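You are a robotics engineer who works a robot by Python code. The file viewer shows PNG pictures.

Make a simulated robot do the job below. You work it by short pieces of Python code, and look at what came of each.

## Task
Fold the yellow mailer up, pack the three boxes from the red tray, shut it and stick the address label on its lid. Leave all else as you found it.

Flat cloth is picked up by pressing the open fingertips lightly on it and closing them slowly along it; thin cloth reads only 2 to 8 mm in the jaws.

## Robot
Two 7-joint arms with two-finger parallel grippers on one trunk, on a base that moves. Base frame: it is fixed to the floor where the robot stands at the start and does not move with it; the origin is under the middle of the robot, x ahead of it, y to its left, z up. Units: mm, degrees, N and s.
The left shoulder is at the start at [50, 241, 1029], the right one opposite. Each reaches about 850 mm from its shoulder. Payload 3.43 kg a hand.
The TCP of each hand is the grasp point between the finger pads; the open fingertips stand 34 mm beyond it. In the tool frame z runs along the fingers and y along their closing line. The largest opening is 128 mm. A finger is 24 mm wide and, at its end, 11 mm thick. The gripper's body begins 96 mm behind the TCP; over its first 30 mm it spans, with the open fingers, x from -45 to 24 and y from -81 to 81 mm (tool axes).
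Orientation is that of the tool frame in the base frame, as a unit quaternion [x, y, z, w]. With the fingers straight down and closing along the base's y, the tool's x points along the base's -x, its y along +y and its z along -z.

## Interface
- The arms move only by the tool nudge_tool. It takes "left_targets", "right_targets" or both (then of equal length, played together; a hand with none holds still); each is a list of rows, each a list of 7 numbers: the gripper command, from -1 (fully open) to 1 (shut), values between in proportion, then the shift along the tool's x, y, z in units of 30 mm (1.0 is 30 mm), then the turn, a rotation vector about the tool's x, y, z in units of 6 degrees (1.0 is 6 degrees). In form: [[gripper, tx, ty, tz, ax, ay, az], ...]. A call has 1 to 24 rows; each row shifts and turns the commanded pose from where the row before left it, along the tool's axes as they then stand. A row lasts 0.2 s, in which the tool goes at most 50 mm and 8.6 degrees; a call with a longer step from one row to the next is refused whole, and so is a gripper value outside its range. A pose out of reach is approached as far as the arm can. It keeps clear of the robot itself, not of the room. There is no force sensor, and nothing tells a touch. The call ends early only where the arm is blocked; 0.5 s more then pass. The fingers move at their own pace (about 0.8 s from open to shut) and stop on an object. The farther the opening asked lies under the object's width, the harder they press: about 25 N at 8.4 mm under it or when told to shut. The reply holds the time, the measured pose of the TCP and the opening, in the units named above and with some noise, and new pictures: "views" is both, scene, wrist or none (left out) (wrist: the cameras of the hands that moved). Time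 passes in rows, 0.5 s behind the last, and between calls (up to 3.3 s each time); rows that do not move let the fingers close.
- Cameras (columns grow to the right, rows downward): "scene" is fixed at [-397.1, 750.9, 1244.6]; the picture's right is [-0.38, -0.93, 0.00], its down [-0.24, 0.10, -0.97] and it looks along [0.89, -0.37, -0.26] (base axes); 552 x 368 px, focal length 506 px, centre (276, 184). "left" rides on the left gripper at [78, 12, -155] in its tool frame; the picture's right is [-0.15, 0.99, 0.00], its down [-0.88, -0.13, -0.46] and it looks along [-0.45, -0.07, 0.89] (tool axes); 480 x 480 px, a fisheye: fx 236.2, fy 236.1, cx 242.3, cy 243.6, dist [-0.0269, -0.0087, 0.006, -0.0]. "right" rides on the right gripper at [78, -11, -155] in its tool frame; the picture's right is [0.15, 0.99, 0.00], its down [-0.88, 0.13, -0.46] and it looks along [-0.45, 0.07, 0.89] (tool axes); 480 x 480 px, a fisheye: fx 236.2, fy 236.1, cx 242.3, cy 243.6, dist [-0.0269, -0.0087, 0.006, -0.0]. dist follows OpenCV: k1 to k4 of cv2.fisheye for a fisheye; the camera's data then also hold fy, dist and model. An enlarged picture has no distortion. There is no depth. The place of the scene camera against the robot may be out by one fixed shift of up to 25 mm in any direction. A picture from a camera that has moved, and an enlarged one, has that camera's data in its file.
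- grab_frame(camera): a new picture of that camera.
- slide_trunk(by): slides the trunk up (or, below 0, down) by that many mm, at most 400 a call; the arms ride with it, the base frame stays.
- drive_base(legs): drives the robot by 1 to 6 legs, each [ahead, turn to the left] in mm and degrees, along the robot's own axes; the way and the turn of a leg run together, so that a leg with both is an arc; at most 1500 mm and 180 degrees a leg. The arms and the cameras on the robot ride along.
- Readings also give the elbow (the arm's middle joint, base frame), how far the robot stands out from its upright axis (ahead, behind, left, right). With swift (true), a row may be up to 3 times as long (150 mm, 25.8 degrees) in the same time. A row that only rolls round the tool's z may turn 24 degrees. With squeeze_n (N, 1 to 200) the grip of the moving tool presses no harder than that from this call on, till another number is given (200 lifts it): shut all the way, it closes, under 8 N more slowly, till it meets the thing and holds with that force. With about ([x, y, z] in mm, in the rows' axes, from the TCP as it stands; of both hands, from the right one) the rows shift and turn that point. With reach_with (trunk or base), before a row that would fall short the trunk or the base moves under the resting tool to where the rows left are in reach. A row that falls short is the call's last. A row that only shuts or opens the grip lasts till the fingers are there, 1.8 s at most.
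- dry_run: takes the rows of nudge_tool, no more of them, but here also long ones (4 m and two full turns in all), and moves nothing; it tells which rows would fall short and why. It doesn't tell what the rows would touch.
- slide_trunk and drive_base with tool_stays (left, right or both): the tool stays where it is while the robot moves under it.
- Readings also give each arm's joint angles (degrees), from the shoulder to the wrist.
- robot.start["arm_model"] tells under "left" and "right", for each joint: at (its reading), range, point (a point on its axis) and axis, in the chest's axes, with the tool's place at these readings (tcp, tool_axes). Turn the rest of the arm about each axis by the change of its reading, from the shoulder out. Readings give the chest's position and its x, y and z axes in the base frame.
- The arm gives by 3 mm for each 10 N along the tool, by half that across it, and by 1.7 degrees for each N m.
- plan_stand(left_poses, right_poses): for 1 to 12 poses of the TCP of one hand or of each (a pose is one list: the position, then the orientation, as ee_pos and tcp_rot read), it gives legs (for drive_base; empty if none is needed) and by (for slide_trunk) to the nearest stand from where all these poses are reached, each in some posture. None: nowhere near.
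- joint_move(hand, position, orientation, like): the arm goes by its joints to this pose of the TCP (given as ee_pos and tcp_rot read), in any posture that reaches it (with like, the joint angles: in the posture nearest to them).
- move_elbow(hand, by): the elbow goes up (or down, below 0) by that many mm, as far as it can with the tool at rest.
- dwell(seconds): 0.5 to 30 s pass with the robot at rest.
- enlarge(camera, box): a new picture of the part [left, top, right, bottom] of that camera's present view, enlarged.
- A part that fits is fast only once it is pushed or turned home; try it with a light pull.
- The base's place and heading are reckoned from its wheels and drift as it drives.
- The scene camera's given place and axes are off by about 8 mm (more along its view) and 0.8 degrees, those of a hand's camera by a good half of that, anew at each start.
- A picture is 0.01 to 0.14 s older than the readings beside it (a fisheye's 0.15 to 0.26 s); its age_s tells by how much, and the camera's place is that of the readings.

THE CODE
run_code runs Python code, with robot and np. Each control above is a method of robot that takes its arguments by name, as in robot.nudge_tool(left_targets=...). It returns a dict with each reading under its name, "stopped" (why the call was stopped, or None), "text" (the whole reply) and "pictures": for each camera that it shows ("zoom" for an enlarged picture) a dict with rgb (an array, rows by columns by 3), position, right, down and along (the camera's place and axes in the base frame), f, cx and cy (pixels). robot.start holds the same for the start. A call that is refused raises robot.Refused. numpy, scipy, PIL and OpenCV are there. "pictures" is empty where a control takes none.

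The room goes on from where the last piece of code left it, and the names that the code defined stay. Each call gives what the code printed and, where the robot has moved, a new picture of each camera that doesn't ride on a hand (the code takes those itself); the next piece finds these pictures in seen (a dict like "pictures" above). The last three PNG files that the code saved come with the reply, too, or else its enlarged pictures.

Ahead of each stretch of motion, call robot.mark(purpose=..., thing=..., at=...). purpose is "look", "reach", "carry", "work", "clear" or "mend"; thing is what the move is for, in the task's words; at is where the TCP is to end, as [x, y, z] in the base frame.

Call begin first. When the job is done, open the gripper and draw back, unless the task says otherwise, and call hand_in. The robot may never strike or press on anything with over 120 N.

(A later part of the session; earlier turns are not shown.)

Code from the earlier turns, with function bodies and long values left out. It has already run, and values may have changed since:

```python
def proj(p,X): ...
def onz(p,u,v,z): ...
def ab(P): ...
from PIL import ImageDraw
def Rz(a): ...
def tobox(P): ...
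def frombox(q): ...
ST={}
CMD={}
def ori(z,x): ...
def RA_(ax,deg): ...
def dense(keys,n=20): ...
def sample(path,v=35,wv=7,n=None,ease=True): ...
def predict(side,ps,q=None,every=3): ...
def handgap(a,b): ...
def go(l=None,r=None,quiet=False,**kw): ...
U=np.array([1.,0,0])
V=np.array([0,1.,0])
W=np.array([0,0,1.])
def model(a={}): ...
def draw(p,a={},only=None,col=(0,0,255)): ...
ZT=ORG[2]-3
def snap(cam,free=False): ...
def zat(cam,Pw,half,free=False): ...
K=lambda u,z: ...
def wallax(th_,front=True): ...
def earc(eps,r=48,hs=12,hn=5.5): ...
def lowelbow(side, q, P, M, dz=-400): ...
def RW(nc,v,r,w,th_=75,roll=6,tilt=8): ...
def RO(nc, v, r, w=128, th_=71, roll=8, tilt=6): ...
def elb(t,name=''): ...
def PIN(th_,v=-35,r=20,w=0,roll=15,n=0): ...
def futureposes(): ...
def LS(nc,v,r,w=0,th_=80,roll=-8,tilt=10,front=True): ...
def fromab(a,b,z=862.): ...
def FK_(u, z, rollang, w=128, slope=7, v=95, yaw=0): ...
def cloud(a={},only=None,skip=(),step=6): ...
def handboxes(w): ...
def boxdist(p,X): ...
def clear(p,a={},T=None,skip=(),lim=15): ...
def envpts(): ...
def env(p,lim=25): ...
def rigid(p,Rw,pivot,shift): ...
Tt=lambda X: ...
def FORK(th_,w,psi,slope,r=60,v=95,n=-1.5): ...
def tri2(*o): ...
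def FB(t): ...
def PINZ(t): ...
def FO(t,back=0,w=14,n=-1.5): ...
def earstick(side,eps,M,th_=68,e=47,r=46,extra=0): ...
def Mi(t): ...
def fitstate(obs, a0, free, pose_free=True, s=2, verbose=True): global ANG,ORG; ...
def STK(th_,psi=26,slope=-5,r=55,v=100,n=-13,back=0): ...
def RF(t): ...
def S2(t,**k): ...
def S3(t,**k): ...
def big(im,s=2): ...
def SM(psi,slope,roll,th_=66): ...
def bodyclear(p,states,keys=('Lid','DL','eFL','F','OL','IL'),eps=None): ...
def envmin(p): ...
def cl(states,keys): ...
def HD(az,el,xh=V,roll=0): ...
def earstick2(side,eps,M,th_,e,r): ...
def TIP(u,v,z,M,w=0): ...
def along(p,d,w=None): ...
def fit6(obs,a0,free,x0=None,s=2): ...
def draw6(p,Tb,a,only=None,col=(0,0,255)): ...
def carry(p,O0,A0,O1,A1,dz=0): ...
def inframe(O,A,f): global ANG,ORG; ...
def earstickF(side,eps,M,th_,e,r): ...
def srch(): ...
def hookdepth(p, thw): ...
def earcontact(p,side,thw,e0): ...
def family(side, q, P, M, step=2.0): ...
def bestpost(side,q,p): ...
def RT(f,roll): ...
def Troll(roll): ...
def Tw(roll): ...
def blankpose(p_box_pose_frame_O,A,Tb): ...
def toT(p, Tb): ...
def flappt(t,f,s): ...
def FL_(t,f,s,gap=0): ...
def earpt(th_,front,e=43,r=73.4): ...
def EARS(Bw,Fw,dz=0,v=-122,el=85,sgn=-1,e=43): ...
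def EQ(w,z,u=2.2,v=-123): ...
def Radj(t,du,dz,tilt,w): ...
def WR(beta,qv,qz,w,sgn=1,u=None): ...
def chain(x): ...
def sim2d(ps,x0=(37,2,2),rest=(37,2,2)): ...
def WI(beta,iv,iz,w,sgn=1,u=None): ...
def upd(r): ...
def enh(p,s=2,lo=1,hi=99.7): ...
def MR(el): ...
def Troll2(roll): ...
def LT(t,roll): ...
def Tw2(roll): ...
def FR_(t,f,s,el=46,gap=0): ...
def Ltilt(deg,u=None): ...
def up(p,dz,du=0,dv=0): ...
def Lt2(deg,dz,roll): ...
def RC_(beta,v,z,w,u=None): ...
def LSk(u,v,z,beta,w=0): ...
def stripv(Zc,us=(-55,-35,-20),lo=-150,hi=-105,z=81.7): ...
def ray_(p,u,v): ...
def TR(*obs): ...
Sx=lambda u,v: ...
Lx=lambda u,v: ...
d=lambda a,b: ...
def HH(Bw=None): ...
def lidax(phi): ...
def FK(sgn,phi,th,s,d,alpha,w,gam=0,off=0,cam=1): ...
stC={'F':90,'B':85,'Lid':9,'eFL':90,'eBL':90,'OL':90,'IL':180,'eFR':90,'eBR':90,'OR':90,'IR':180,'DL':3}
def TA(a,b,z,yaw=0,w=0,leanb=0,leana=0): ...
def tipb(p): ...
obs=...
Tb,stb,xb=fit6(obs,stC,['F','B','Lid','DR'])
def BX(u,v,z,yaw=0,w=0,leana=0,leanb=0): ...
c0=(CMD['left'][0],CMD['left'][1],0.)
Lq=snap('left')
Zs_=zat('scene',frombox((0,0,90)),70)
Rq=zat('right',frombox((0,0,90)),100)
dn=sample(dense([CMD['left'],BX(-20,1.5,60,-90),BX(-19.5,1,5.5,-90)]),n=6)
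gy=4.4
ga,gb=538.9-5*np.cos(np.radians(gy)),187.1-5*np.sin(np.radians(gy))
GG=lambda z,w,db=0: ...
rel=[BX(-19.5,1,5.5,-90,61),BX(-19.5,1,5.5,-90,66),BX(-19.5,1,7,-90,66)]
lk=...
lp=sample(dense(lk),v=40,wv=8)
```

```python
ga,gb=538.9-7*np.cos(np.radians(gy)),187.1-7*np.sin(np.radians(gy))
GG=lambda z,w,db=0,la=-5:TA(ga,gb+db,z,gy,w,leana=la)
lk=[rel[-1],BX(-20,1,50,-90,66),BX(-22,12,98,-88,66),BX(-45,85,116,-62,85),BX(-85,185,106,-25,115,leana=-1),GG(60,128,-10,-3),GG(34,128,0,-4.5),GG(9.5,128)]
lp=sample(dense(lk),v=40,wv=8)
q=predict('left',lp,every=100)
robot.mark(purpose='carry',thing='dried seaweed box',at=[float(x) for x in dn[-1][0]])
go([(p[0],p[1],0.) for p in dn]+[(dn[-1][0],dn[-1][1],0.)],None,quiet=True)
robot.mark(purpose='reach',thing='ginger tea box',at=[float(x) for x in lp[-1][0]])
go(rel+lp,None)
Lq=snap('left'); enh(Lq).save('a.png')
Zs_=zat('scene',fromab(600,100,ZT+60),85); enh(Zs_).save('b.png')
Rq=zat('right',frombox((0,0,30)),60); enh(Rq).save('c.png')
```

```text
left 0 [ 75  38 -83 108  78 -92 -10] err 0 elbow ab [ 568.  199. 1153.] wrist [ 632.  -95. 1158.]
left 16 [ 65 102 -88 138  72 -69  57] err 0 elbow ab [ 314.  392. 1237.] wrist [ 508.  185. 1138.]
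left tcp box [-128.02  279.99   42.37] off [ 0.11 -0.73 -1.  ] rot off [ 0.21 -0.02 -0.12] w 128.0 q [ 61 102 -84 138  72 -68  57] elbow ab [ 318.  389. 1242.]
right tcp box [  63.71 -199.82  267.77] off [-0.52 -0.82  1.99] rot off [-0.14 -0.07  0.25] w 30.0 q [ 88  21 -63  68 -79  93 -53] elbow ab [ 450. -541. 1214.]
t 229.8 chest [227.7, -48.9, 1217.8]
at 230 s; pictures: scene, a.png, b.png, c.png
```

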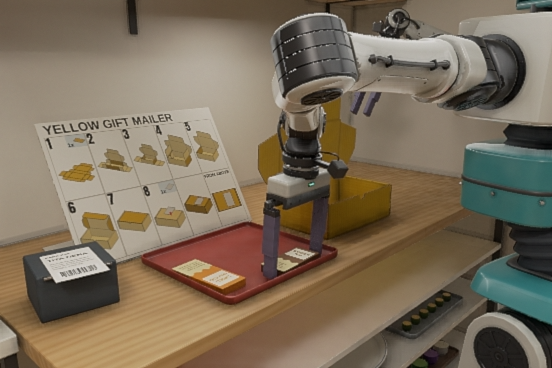

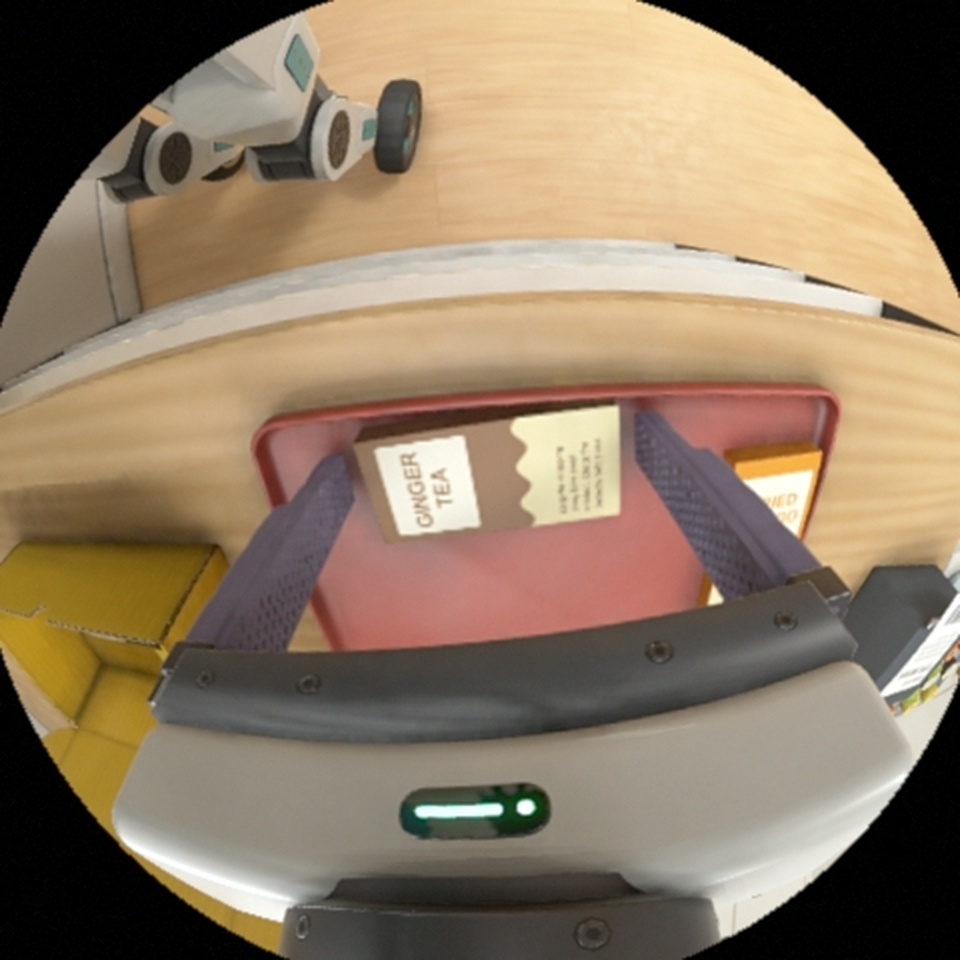

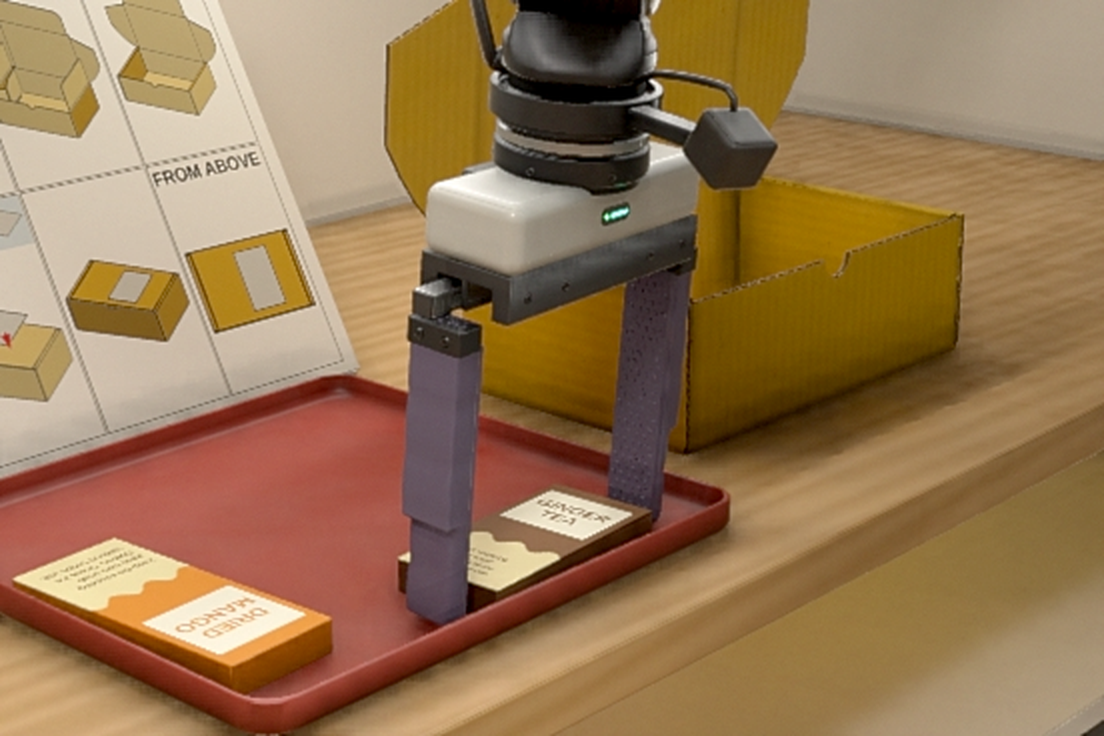

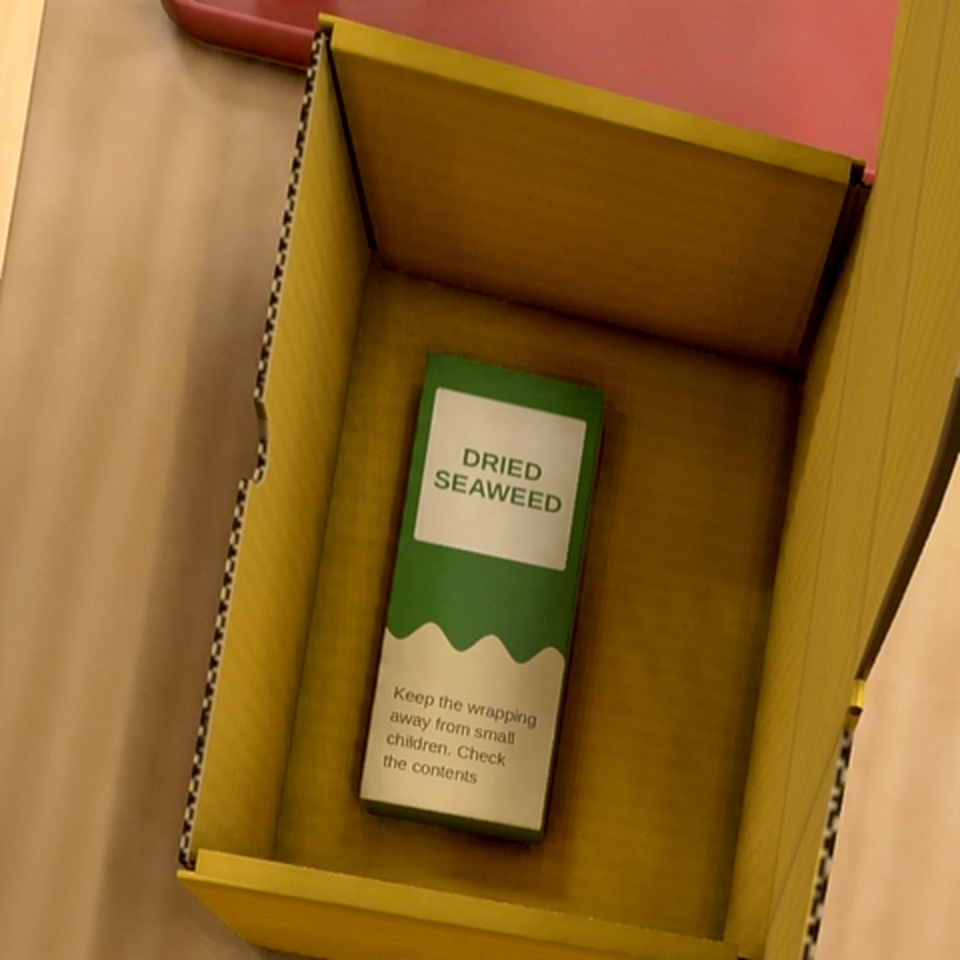

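```python
print('sea',[np.round(tobox(onz(Rq,u/2,v/2,ZT+18))[:2],1).tolist() for u,v in [(428,352),(604,391),(543,831),(361,797)]])
print('floor',[np.round(tobox(onz(Rq,u/2,v/2,ZT+3))[:2],1).tolist() for u,v in [(375,262),(803,375)]])
c=np.array([ab(onz(Lq,u/2,v/2,ZT+20.3))[:2] for u,v in [(356,443),(618,405),(620,513),(387,541)]]); print(np.round(c,1).tolist(),np.round(c.mean(0),1))
Pt=np.array(ST['left_ee_pos'])+CMD['left'][1][:,2]*34; print(np.round(ab(Pt)-[0,0,ZT],1))
c0=(CMD['left'][0],CMD['left'][1],0.)
gu=35.5
lk=[c0,up(c0,30,2),BX(-95,245,85,4,leana=-5),BX(-50,165,108,2,leana=-5),BX(5,60,108,0,leana=-5),BX(22,8,92,0,leana=-5),BX(gu-4,0,48,0,leana=-5),BX(gu,0,25,0,leana=-5),BX(gu,0,6.5,0,leana=-5)]
lp=sample(dense(lk),v=36,wv=8)
for a_ in lp:
    p=(a_[0],a_[1],110.); print(tipb(p),clear(p,stb,lim=12),round(handgap(p,CMD['right'])))
q=predict('left',lp,every=4)
```

```text
sea [[-48.1, 77.6], [9.8, 78.3], [11.1, -72.7], [-47.4, -72.5]]
floor [[-72.8, 114.4], [76.4, 111.1]]
[[515.3, 132.5], [507.0, 238.3], [559.5, 242.9], [566.0, 136.1]] [536.9 187.4]
[532.  185.8   8.5]
[-124.   281.    27.7] [] 395
[-113.9  269.1   54.5] [] 381
[-99.4 250.6  78. ] [] 358
[-84.  225.4  90.6] [] 330
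[-68.2 197.4  98.7] [] 298
[-52.5 169.4 106.7] [] 267
[-37.  140.3 108. ] [] 235
[-21.7 110.9 108. ] [] 203
[ -6.3  81.6 108. ] [] 172
[  7.6  52.  105.5] [] 142
[17.5 21.8 96.2] [] 111
[25.7  4.8 74.7] [] 95
[32.4  0.  42.7] ['Lid/motor 10', 'T/motor 11'] 90
[35.5  0.  18.1] ['Lid/motor 8', 'T/motor 10'] 94
[35.5  0.   6.5] ['base/f- 3', 'Lid/motor 9', 'T/wrist 12'] 98
left 0 [ 63 103 -82 139  76 -71  56] err 0 elbow ab [ 310.  392. 1244.] wrist [ 510.  185. 1156.]
left 4 [ 72  81 -69 133  86 -92  66] err 0 elbow ab [ 418.  364. 1204.] wrist [ 564.  102. 1227.]
left 8 [  77   52  -71  117   82 -100   75] err 0 elbow ab [ 534.  266. 1178.] wrist [ 624.  -15. 1236.]
left 12 [ 74  36 -78 101  73 -94  75] err 0 elbow ab [ 570.  189. 1149.] wrist [ 661.  -97. 1171.]
left 14 [ 71  35 -80  99  70 -90  74] err 0 elbow ab [ 567.  188. 1134.] wrist [ 664.  -97. 1135.]
at 230 s; pictures: none, as the robot has not moved
```

```python
robot.mark(purpose='reach',thing='ginger tea box',at=[float(x) for x in c0[0]])
go([c0],None,squeeze_n=12)
assert 103<ST['left_gripper_width']<114
robot.mark(purpose='carry',thing='ginger tea box',at=[float(x) for x in lp[-1][0]])
go(lp[:13]+[BX(gu-1,0,29,0,leana=-5)],None)
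Lq=snap('left'); enh(Lq).save('a.png')
Rq=zat('right',frombox((0,0,30)),60); enh(Rq).save('c.png')
```

```text
left tcp box [-128.02  279.99   42.47] off [ 0.11 -0.73 -0.9 ] rot off [ 0.21 -0.02 -0.12] w 108.7 q [ 61 102 -84 138  72 -68  57] elbow ab [ 318.  389. 1242.]
right tcp box [  63.76 -199.73  267.67] off [-0.48 -0.73  1.89] rot off [-0.14 -0.07  0.25] w 30.0 q [ 88  21 -63  68 -79  93 -53] elbow ab [ 450. -541. 1214.]
t 231.2 chest [227.7, -48.9, 1217.8]
left tcp box [33.29  2.53 61.27] off [ 1.75  2.53 -1.6 ] rot off [-0.17 -0.13  0.09] w 108.7 q [ 75  36 -81 100  73 -90  75] elbow ab [ 570.  192. 1152.]
right tcp box [  63.8  -199.64  267.77] off [-0.44 -0.64  1.99] rot off [-0.14 -0.07  0.25] w 30.0 q [ 88  20 -63  68 -79  93 -53] elbow ab [ 451. -542. 1215.]
t 234.4 chest [227.6, -49.0, 1212.8]
at 234 s; pictures: scene, a.png, c.png
```

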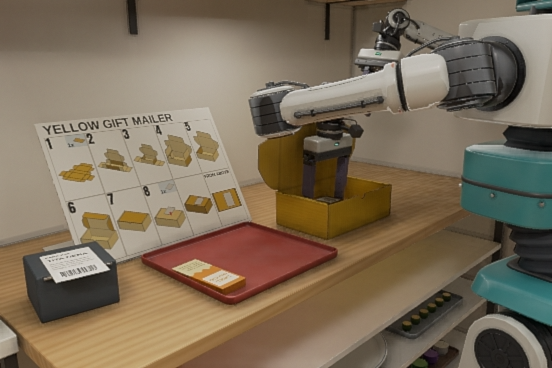

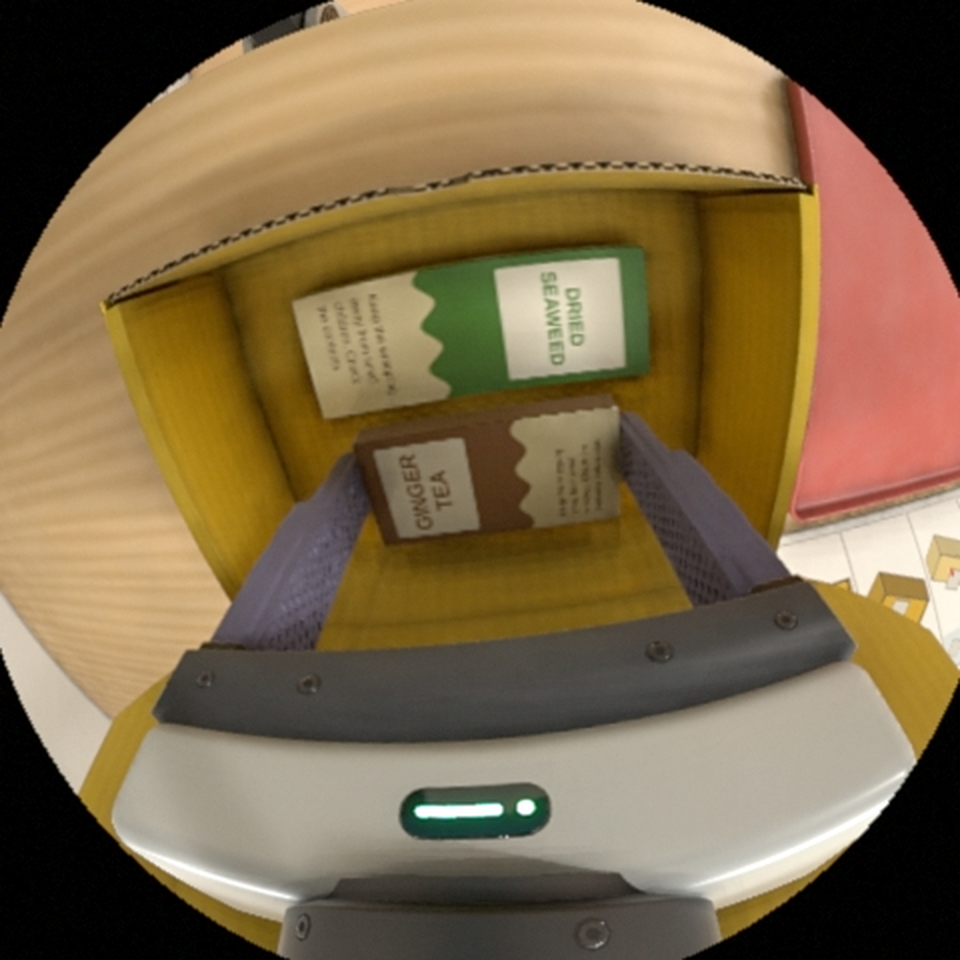

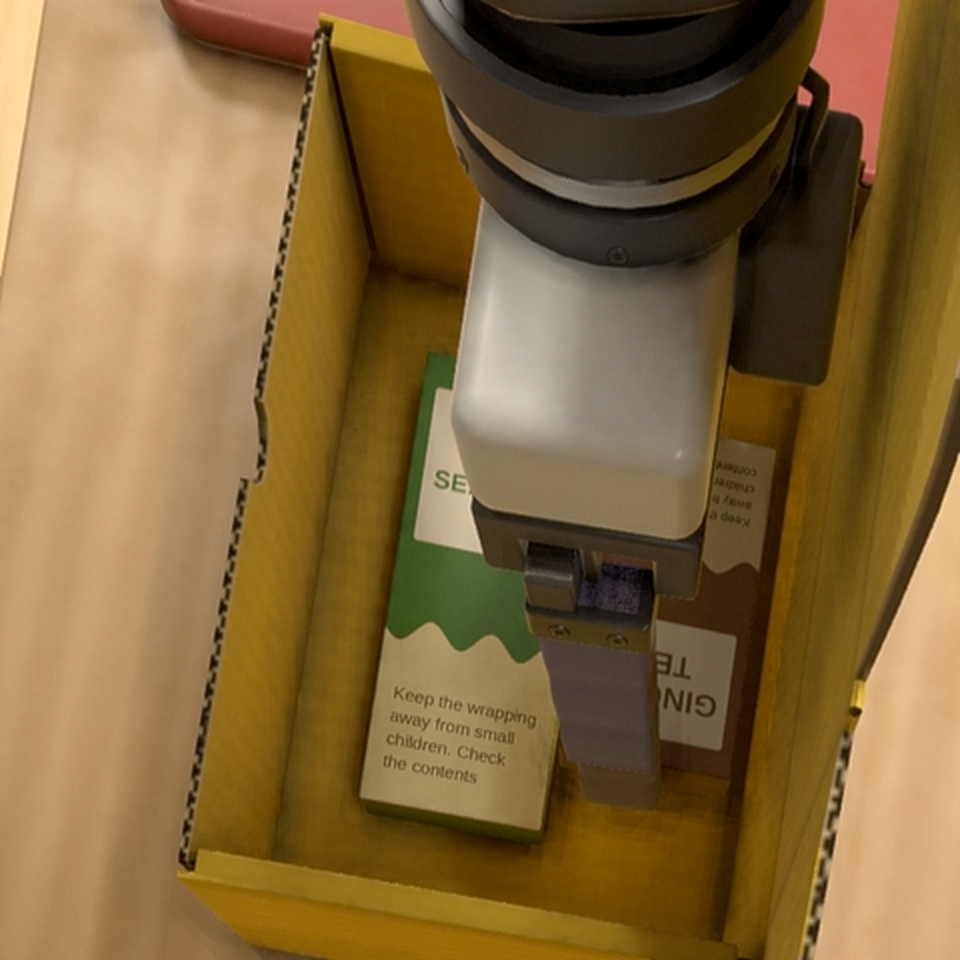

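```python
g_=np.array([tobox(onz(Lq,u/2,v/2,ZT+39.5))[:2] for u,v in [(358,446),(618,407),(620,516),(388,544)]])
s_=np.array([tobox(onz(Lq,u/2,v/2,ZT+18))[:2] for u,v in [(324,418),(648,373)]])
print(np.round(g_,1).tolist(),np.round(s_,1).tolist())
gapf=g_[:2,0].mean()-s_[:,0].mean(); gapb=75-g_[2:,0].mean(); print(gapf,gapb)
def MG(a,bpad,zpad,lean,w,yaw=3.6):
    l=np.radians(lean); y=np.radians(yaw); o=w/2*np.cos(l)
    return TA(a+o*np.sin(y),bpad-o*np.cos(y),zpad+w/2*np.sin(l),yaw,w,leanb=lean)
du=float(np.clip((gapb-gapf)/2,-3,3)); u1=gu-1+du
dn=[BX(u1,-1,20,0,leana=-5),BX(u1,-1,11,0,leana=-5),BX(u1,-1,7,0,leana=-5),BX(u1,-1,7,0,leana=-5)]
rel=[BX(u1,-1,7,0,114,leana=-5),BX(u1,-1,7,0,120,leana=-5),BX(u1,-1,8.5,0,120,leana=-5)]
lk=[rel[-1],BX(u1-4,0,50,0,120,leana=-5),BX(18,12,98,0,116,leana=-4),BX(-10,110,116,1,95),BX(-50,260,100,3,85,leanb=12),MG(565,362,45,26,85),MG(565,362,33,27,85)]
lp=sample(dense(lk),v=45,wv=8)
print(len(lp),[c for p in lp for c in clear(p,stb,lim=7)],[{k:round(v) for k,v in envmin(p).items() if v<60} for p in lp[-3:]])
q=predict('left',lp,every=4)
```

```text
[[16.1, -51.1], [14.5, 54.4], [68.0, 55.3], [67.4, -51.6]] [[9.3, -71.2], [9.4, 74.4]]
5.980350081431045 7.301963076116039
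14 [] [{'table': 50, 'tray': 30}, {'table': 41, 'tray': 23}, {'table': 28, 'tray': 12}]
left 0 [ 76  36 -81 101  74 -91  75] err 0 elbow ab [ 571.  189. 1151.] wrist [ 661.  -97. 1160.]
left 4 [  82   57  -74  114   90 -100   70] err 0 elbow ab [ 522.  284. 1193.] wrist [ 644.   15. 1245.]
left 8 [ 73  95 -73 117 102 -82  36] err 0 elbow ab [ 346.  387. 1222.] wrist [ 605.  234. 1220.]
left 12 [ 71 110 -87  92 122 -77  -8] err 0 elbow ab [ 273.  392. 1241.] wrist [ 561.  438. 1167.]
left 13 [ 71 109 -89  90 124 -76 -11] err 0 elbow ab [ 277.  392. 1239.] wrist [ 560.  447. 1152.]
at 234 s; pictures: none, as the robot has not moved
```

```python
robot.mark(purpose='carry',thing='ginger tea box',at=[float(x) for x in dn[-1][0]])
go([(p[0],p[1],0.) for p in dn],None,quiet=True)
robot.mark(purpose='reach',thing='dried mango box',at=[float(x) for x in lp[-1][0]])
go(rel+lp,None)
Lq=zat('left',fromab(570,355,ZT+18),70); enh(Lq).save('a.png')
Zs_=zat('scene',fromab(570,350,ZT+30),35); enh(Zs_).save('b.png')
Rq=zat('right',frombox((0,0,30)),60); enh(Rq).save('c.png')
```

```text
left tcp box [-91.68 435.08  82.07] off [ 1.69  0.45 -0.52] rot off [-0.01 -0.15 -0.28] w 86.5 q [ 70 109 -89  90 124 -76 -12] elbow ab [ 280.  393. 1241.]
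right tcp box [  63.85 -199.77  267.57] off [-0.39 -0.77  1.79] rot off [-0.09 -0.14  0.14] w 30.0 q [ 88  20 -63  68 -79  93 -53] elbow ab [ 452. -541. 1215.]
t 240.2 chest [226.8, -49.4, 1212.9]
at 240 s; pictures: scene, a.png, b.png, c.png
```

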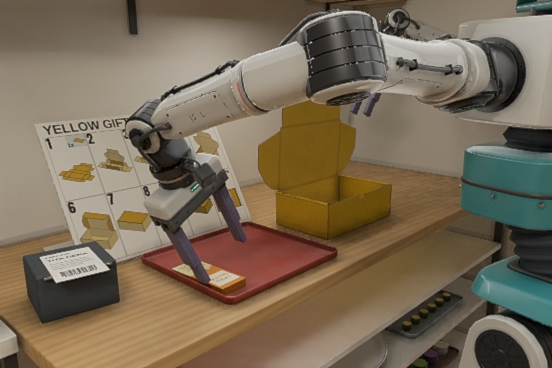

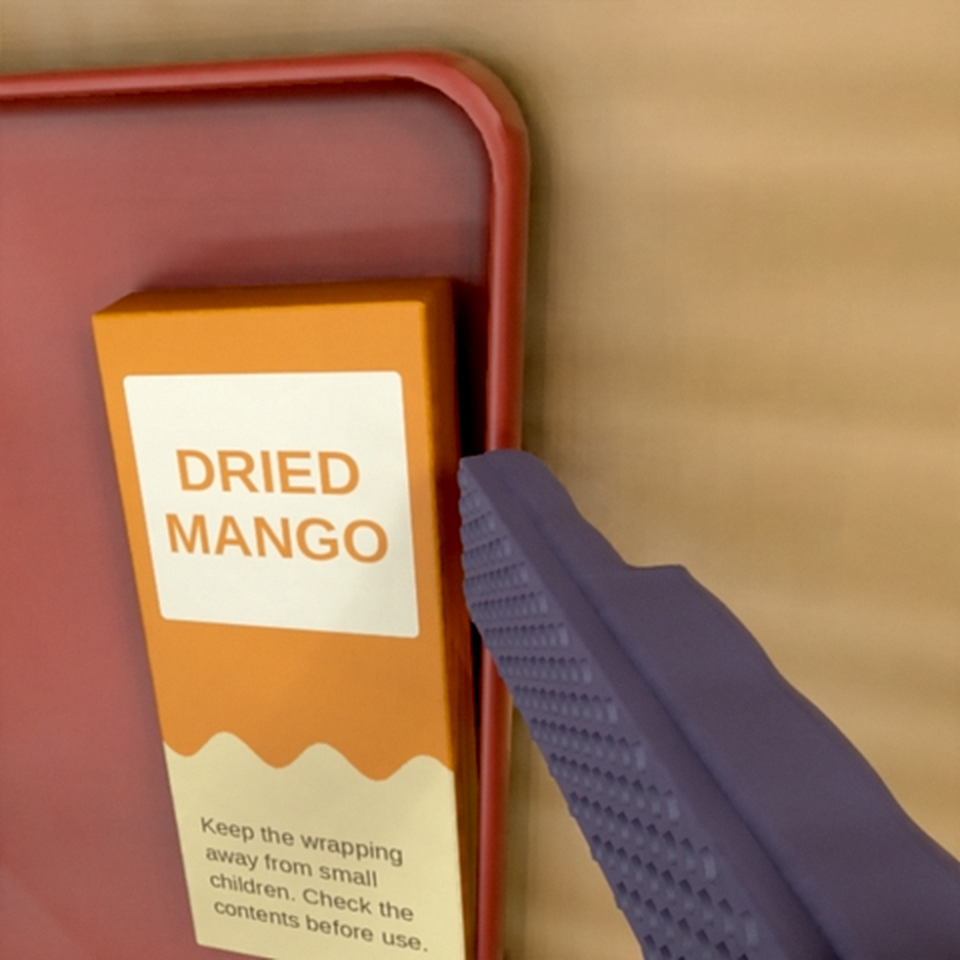

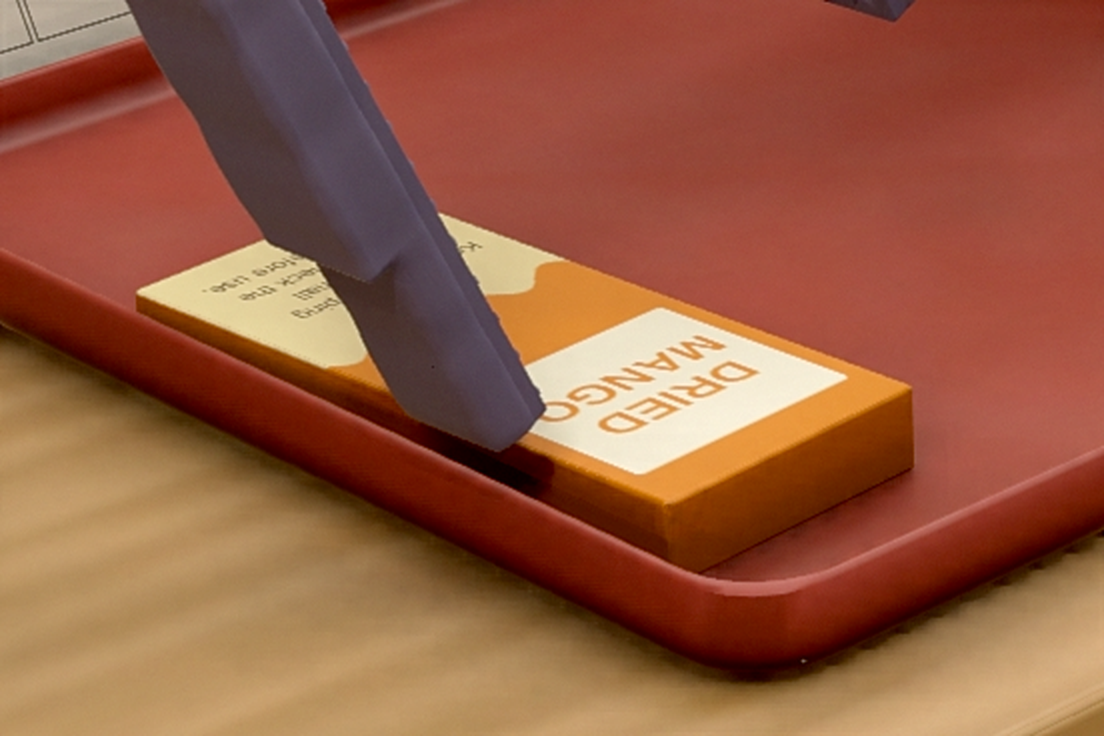

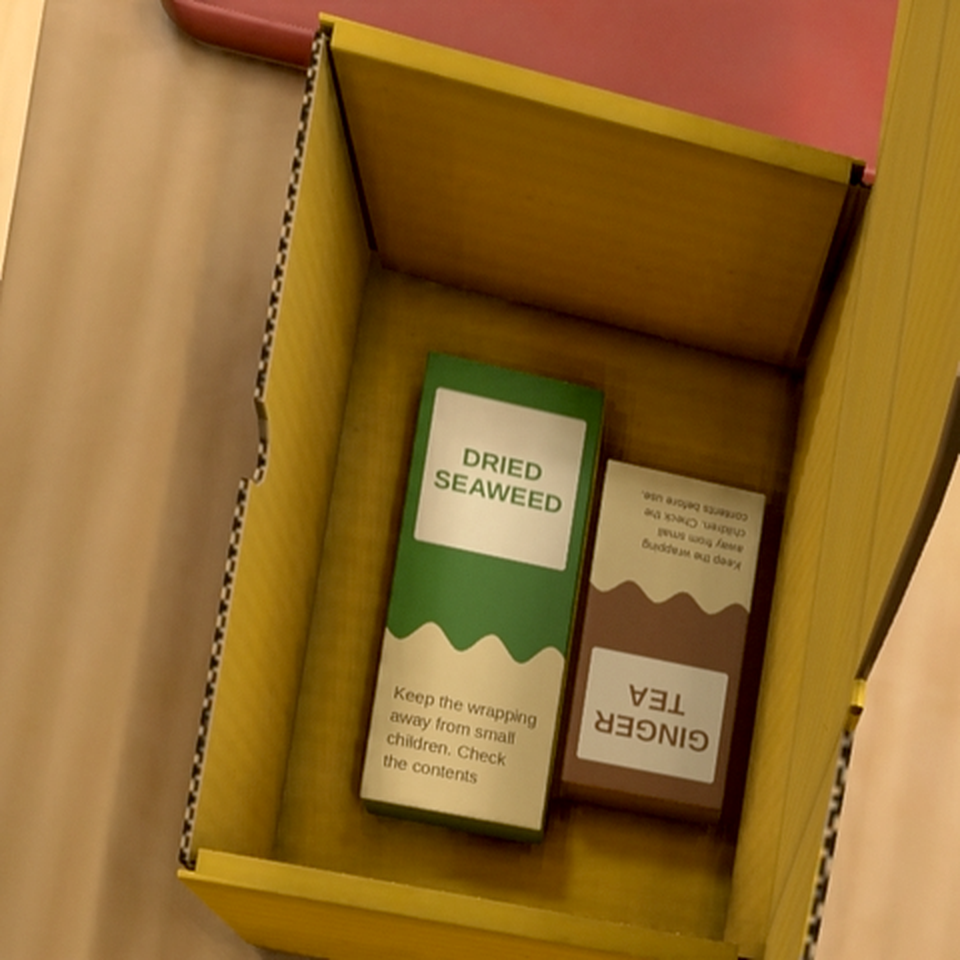

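```python
f=lambda X_:np.round(ab(X_)-[0,0,ZT],1)
for nm,a_,b_ in (('pad',(461,460),(546,411)),('mFL',(422,302),(666,503)),('mFR',(93,317),(912,386))):
    X_,e=TR((Lq,a_[0]/2,a_[1]/2),(Zs_,b_[0]/2,b_[1]/2)); print(nm,f(X_),e)
print('mango edge',[f(onz(Lq,u/2,v/2,ZT+20.3)) for u,v in [(422,302),(436,520),(453,770)]])
print('pad',f(onz(Lq,461/2,460/2,ZT+32.5)))
for z in (14,16): print('rim in',z,[f(onz(Lq,u/2,v/2,ZT+z)) for u,v in [(488,300),(485,440),(482,700)]],'out',[f(onz(Lq,u/2,v/2,ZT+z)) for u,v in [(525,300),(521,440),(513,720)]])
```

```text
pad [554.2 364.8  33. ] [0.3, 0.3]
mFL [535.8 355.9  20.4] [0.8, 0.8]
mFR [539.1 301.1  20.5] [0.6, 0.6]
mango edge [array([535.3, 355.2,  20.3]), array([569.2, 357.4,  20.3]), array([614.9, 360.5,  20.3])]
pad [554.2 364.4  32.5]
rim in 14 [array([536.6, 363.2,  14. ]), array([558. , 363.2,  14. ]), array([604.1, 363.6,  14. ])] out [array([536.4, 368.5,  14. ]), array([557.6, 368.6,  14. ]), array([607.1, 368.9,  14. ])]
rim in 16 [array([536. , 363.7,  16. ]), array([557.3, 363.7,  16. ]), array([602.9, 364.1,  16. ])] out [array([535.9, 369. ,  16. ]), array([556.9, 369.1,  16. ]), array([605.9, 369.3,  16. ])]
at 240 s; pictures: none, as the robot has not moved
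```

```python
ob=-3.2
lp=[MG(562,361.5+ob,24,28,85),MG(561,360.5+ob,18.5,28,85),MG(561,358.8+ob,15.5,28,85),MG(561,355+ob,14.8,27,84),MG(561.5,350+ob,13.5,22,81,5.5),MG(562,346+ob,11.5,15,77,7.5),MG(563,343.5+ob,10,8,74,9),MG(563.5,343+ob,9,2.5,72,10),MG(563.5,343+ob,8.7,0,72,10)]
robot.mark(purpose='reach',thing='dried mango box',at=[float(x) for x in lp[-1][0]])
go(lp,None)
Lq=snap('left'); enh(Lq).save('a.png')
Zs_=zat('scene',fromab(580,330,ZT+30),45); enh(Zs_).save('b.png')
```

```text
left tcp box [-88.44 401.68  48.37] off [0.98 2.26 5.67] rot off [ 1.61 -0.07  0.12] w 73.2 q [ 60 104 -80 114  87 -70  34] elbow ab [ 306.  389. 1249.]
right tcp box [  63.48 -199.61  268.07] off [-0.75 -0.61  2.29] rot off [-0.09 -0.14  0.14] w 30.0 q [ 88  21 -63  68 -80  93 -53] elbow ab [ 451. -543. 1219.]
t 242.3 chest [227.7, -48.5, 1218.4]
at 242 s; pictures: scene, a.png, b.png
```

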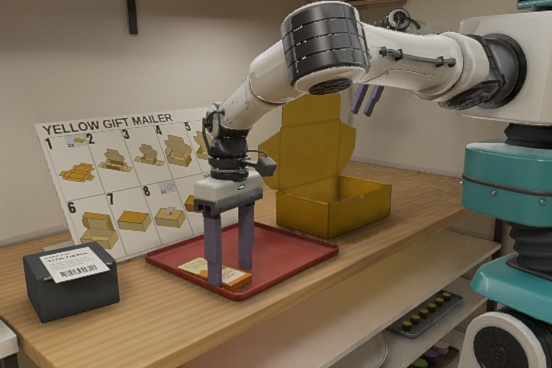

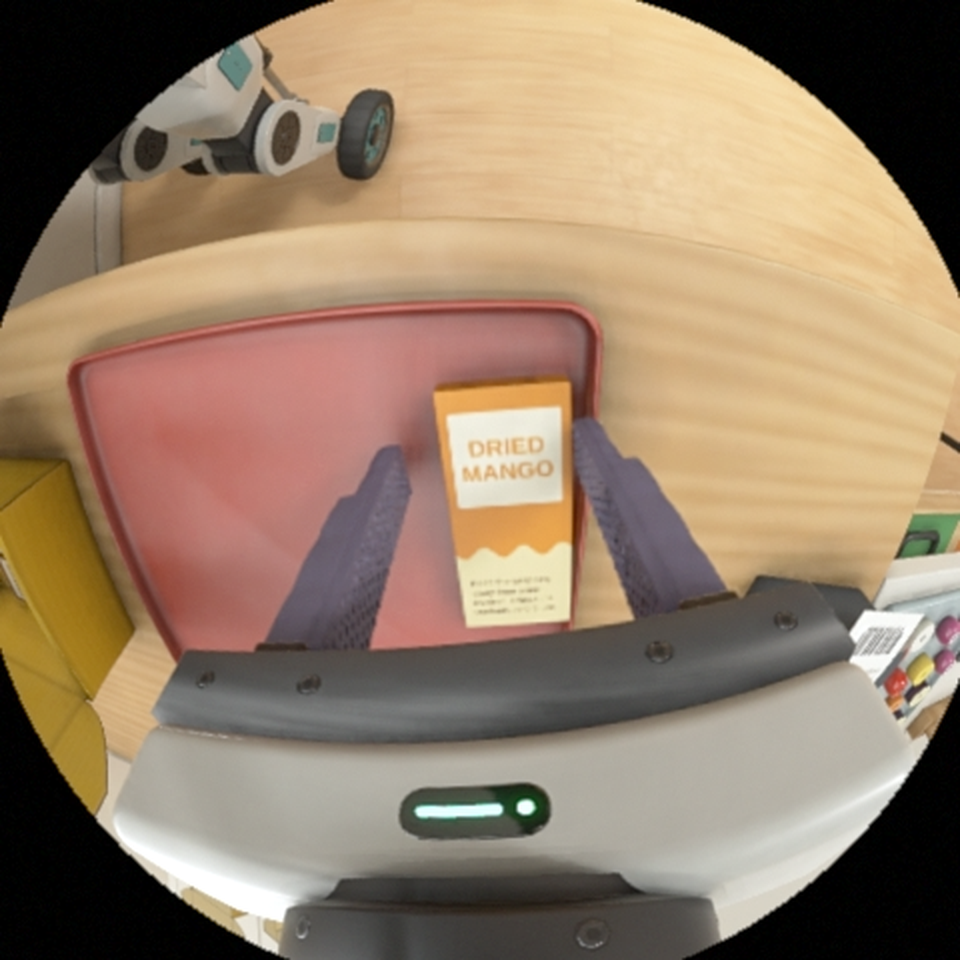

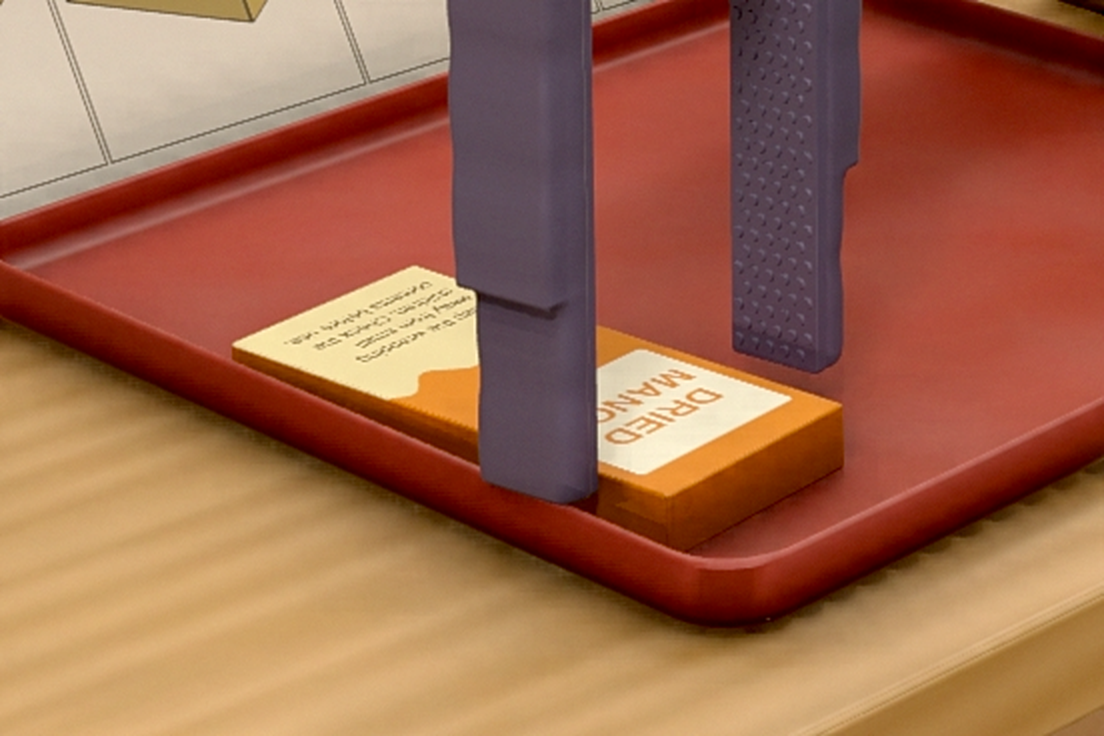

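```python
print('mango',[f(onz(Lq,u/2,v/2,ZT+20.3)) for u,v in [(434,391),(570,381),(571,621),(467,627)]])
print('rim FL corner before/after', f(onz(Zs_,745/2,565/2,ZT+16)))
lp=[MG(563.5,343+ob,13,0,72,10),MG(563.5,343.5+ob,17.2,0,72,10),MG(563.5,343+ob,17.3,0,71,10),MG(564,337+ob,17.3,0,68,11),MG(565,331+ob,16.5,0,65,13),MG(565.5,329.5+ob,12,0,64,14),MG(565.5,329.5+ob,9,0,64,14)]
robot.mark(purpose='reach',thing='dried mango box',at=[float(x) for x in lp[-1][0]])
go(lp,None)
Lq=snap('left'); enh(Lq).save('a.png')
Zs_=zat('scene',fromab(580,330,ZT+30),45); enh(Zs_).save('b.png')
```

```text
mango [array([540.2, 283.5,  20.3]), array([534.6, 338.1,  20.3]), array([663.5, 353.8,  20.3]), array([666.9, 297.9,  20.3])]
rim FL corner before/after [507.6 343.8  16. ]
left tcp box [-85.51 391.14  42.57] off [ 0.25  0.75 -0.43] rot off [-0.03 -0.34  0.22] w 66.5 q [ 59 104 -80 114  88 -68  38] elbow ab [ 311.  390. 1248.]
right tcp box [  63.89 -198.47  267.07] off [-0.35  0.53  1.29] rot off [-0.15 -0.05  0.16] w 30.0 q [ 88  21 -63  68 -80  93 -53] elbow ab [ 451. -543. 1219.]
t 244.2 chest [227.3, -49.2, 1217.7]
at 244 s; pictures: scene, a.png, b.png
```

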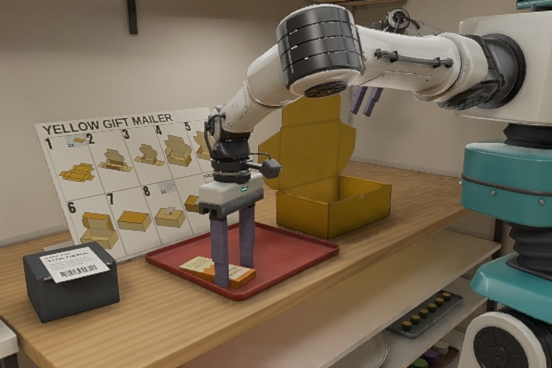

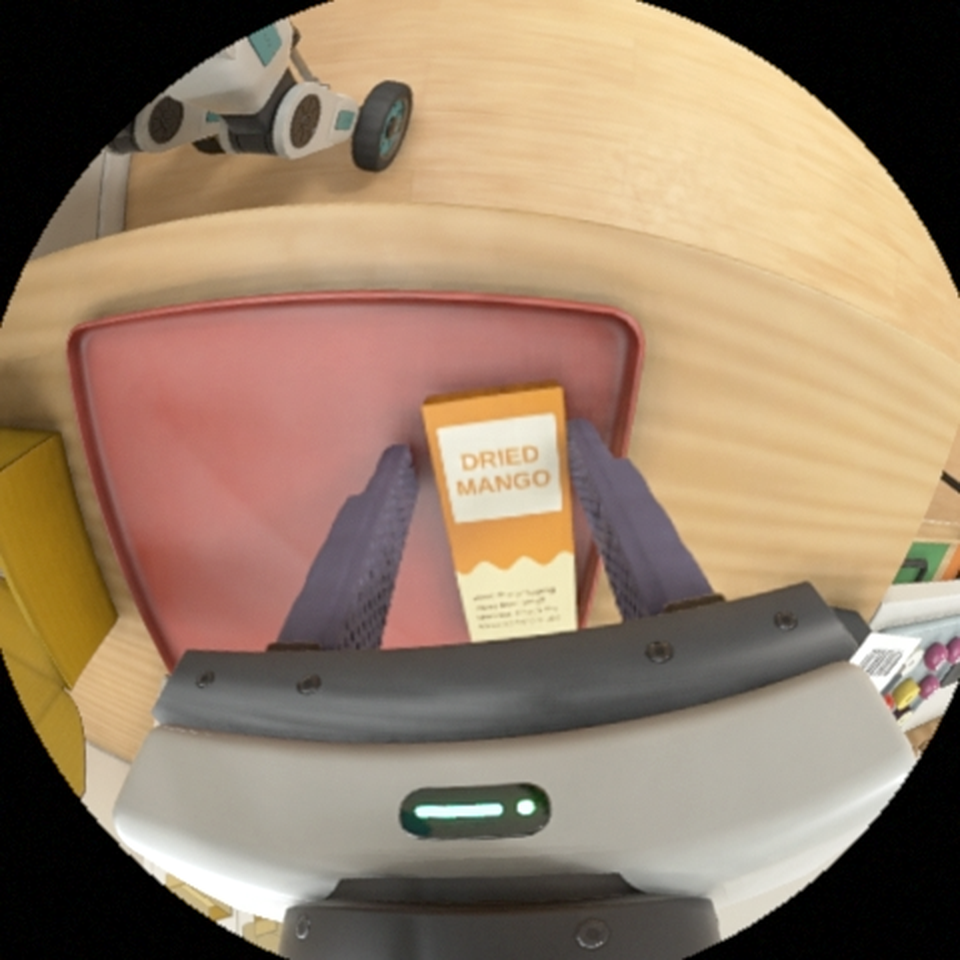

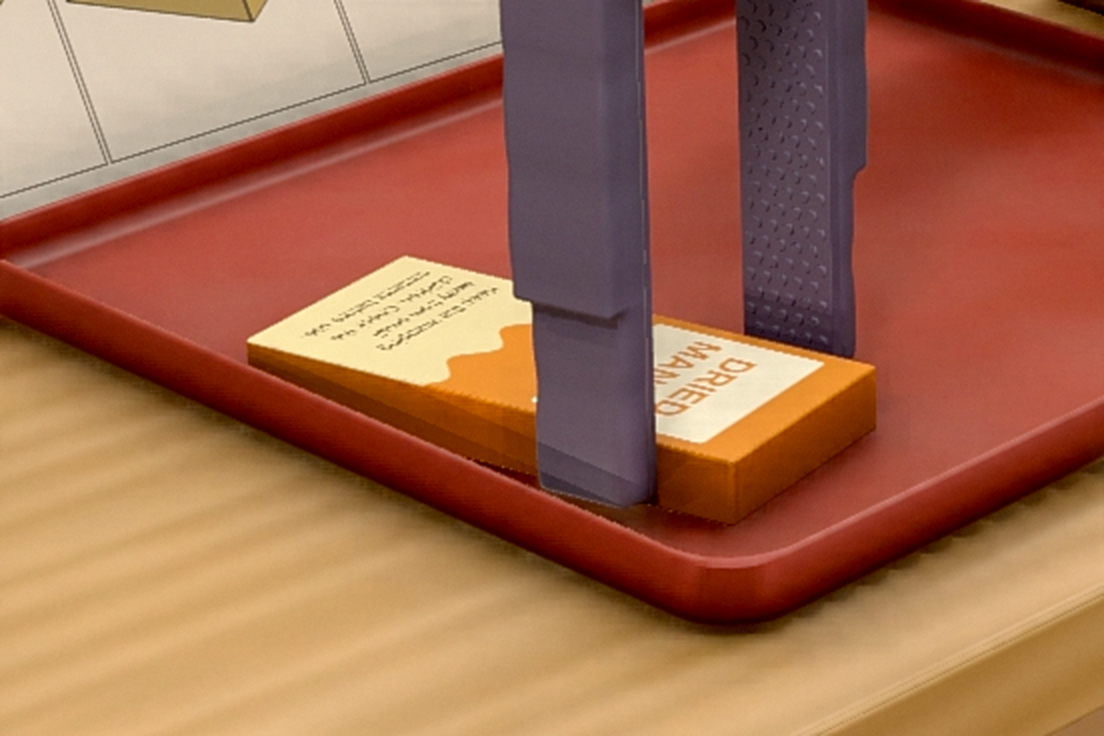

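```python
c0=(CMD['left'][0],CMD['left'][1],0.)
robot.mark(purpose='reach',thing='dried mango box',at=[float(x) for x in c0[0]])
go([c0],None,squeeze_n=15)
assert 50<ST['left_gripper_width']<60
Lq=snap('left'); 
lk=[c0,up(c0,28),BX(-78,350,80,-8),BX(-65,270,106,-42),BX(-45,170,108,-75),BX(-28,85,106,-89),BX(-22,45,92,-90),BX(-19.5,41,60,-90),BX(-19.5,41,40,-90)]
lp=sample(dense(lk),v=38,wv=8)
# mango corners in the tool frame
Pm,Mm=CMD['left'][0],CMD['left'][1]
mc=np.array([[x,y,z] for x in (25,-105) for y in (-28,28) for z in (22.5,37.5)])
for p in lp:
    X_=np.array([tobox(p[0]+p[1]@m_) for m_ in mc]); print(tipb(p),'mango u',np.round([X_[:,0].min(),X_[:,0].max()]),'v',np.round([X_[:,1].min(),X_[:,1].max()]),'z',round(X_[:,2].min()),clear((p[0],p[1],56.),stb,lim=9))
q=predict('left',lp,every=100)
enh(Lq).save('a.png')
```

```text
left tcp box [-85.42 391.1   42.67] off [ 0.34  0.71 -0.33] rot off [ 0.09 -0.35 -0.15] w 55.7 q [ 59 104 -80 114  88 -68  38] elbow ab [ 311.  391. 1249.]
right tcp box [  63.8  -198.66  267.07] off [-0.43  0.34  1.29] rot off [-0.15 -0.05  0.16] w 30.0 q [ 88  21 -63  68 -80  93 -53] elbow ab [ 451. -543. 1219.]
t 245.4 chest [227.2, -49.4, 1217.7]
[-85.8 390.4  28.9] mango u [-117.   23.] v [357. 445.] z 25 []
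[-83.8 380.1  48. ] mango u [-113.   24.] v [348. 424.] z 45 []
[-81.2 366.7  62.2] mango u [-107.   24.] v [338. 397.] z 59 []
[-78.6 353.3  76.4] mango u [-106.   29.] v [314. 384.] z 73 []
[-75.8 336.6  84.4] mango u [-107.   33.] v [285. 370.] z 81 []
[-72.9 318.7  90.2] mango u [-106.   35.] v [254. 354.] z 87 []
[-70.  300.8  96. ] mango u [-105.   35.] v [226. 337.] z 92 []
[-67.1 282.9 101.8] mango u [-104.   34.] v [198. 320.] z 98 []
[-63.7 263.6 106.1] mango u [-101.   31.] v [170. 301.] z 103 []
[-59.1 240.6 106.6] mango u [-97.  28.] v [141. 278.] z 103 []
[-54.5 217.5 107. ] mango u [-91.  23.] v [113. 253.] z 104 []
[-49.9 194.5 107.5] mango u [-85.  17.] v [ 87. 228.] z 104 []
[-45.3 171.5 108. ] mango u [-79.  10.] v [ 63. 203.] z 104 []
[-38.4 136.9 107.2] mango u [-70.   7.] v [ 29. 166.] z 104 []
[-31.3 101.5 106.4] mango u [-61.   3.] v [ -5. 128.] z 103 []
[-25.3  66.9  99.7] mango u [-54.   4.] v [-38.  92.] z 96 []
[-21.   43.4  79.5] mango u [-49.   7.] v [-62.  68.] z 76 []
[-19.5  41.   52.6] mango u [-47.   9.] v [-64.  66.] z 49 []
[-19.5  41.   40. ] mango u [-47.   9.] v [-64.  66.] z 36 []
left 0 [ 60 105 -78 115  90 -72  38] err 0 elbow ab [ 304.  391. 1251.] wrist [ 573.  295. 1158.]
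left 18 [ 73  45 -78 111  78 -94 -14] err 0 elbow ab [ 549.  233. 1152.] wrist [ 633.  -55. 1169.]
at 245 s; pictures: scene, a.png
```

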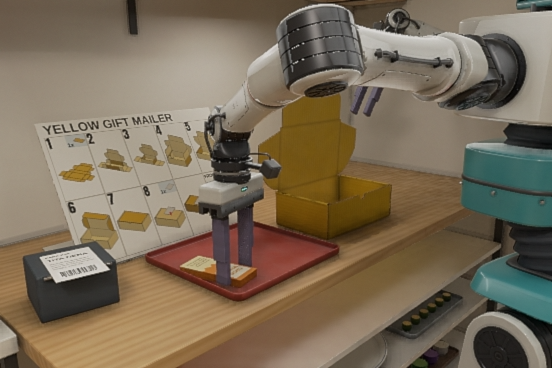

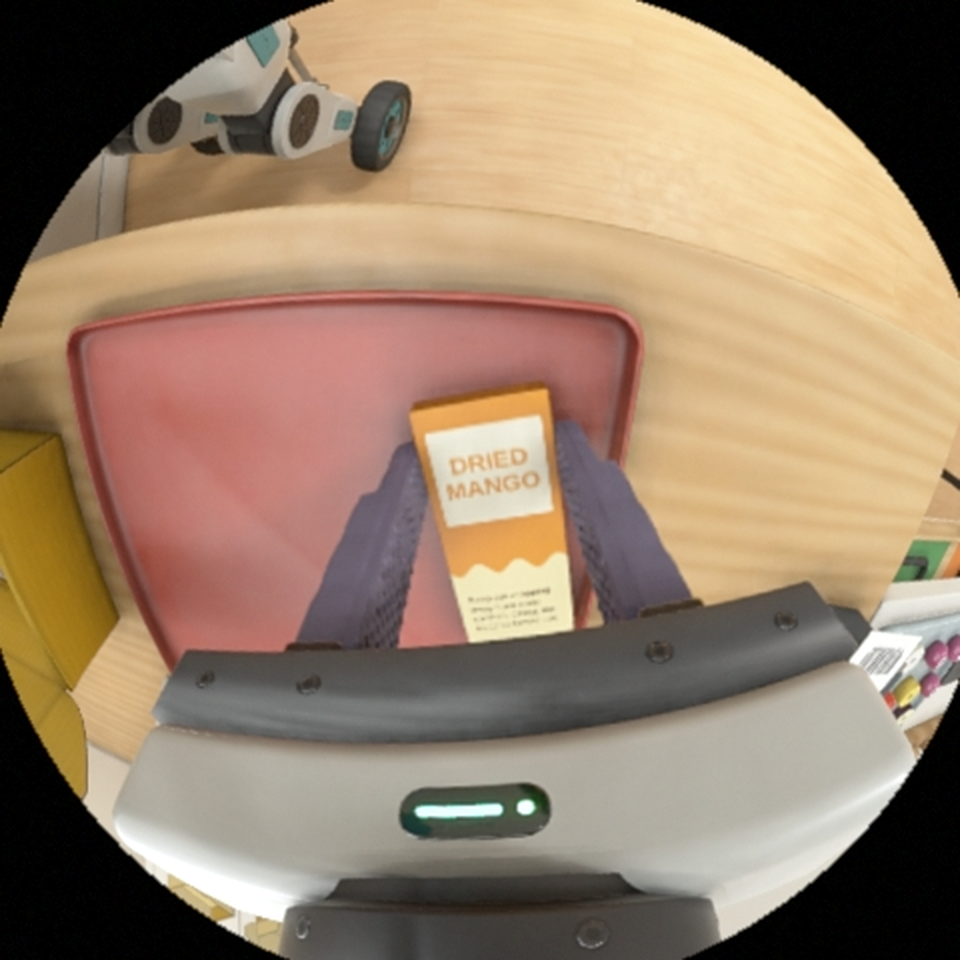

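```python
robot.mark(purpose='carry',thing='dried mango box',at=[float(x) for x in BX(-19.5,41,21.5,-90)[0]])
go(lp[:8],None)
Zs_=zat('scene',frombox((-50,260,110)),50); im=enh(Zs_); d_=ImageDraw.Draw(im)
for m_ in mc:
    x,y=proj(Zs_,lp[7][0]+lp[7][1]@m_)[0]*2; d_.ellipse([x-3,y-3,x+3,y+3],outline=(0,0,255))
im.save('a.png')
```

```text
left tcp box [-66.46 282.69 135.57] off [ 0.65 -0.24 -0.23] rot off [-0.14  0.21 -0.31] w 55.5 q [ 65  92 -62 124  92 -91   7] elbow ab [ 367.  385. 1226.]
right tcp box [  64.02 -198.42  267.07] off [-0.22  0.58  1.29] rot off [-0.14 -0.07  0.25] w 30.0 q [ 88  21 -63  68 -80  93 -53] elbow ab [ 451. -543. 1219.]
t 247.5 chest [227.3, -49.1, 1217.7]
at 247 s; pictures: scene, a.png
```

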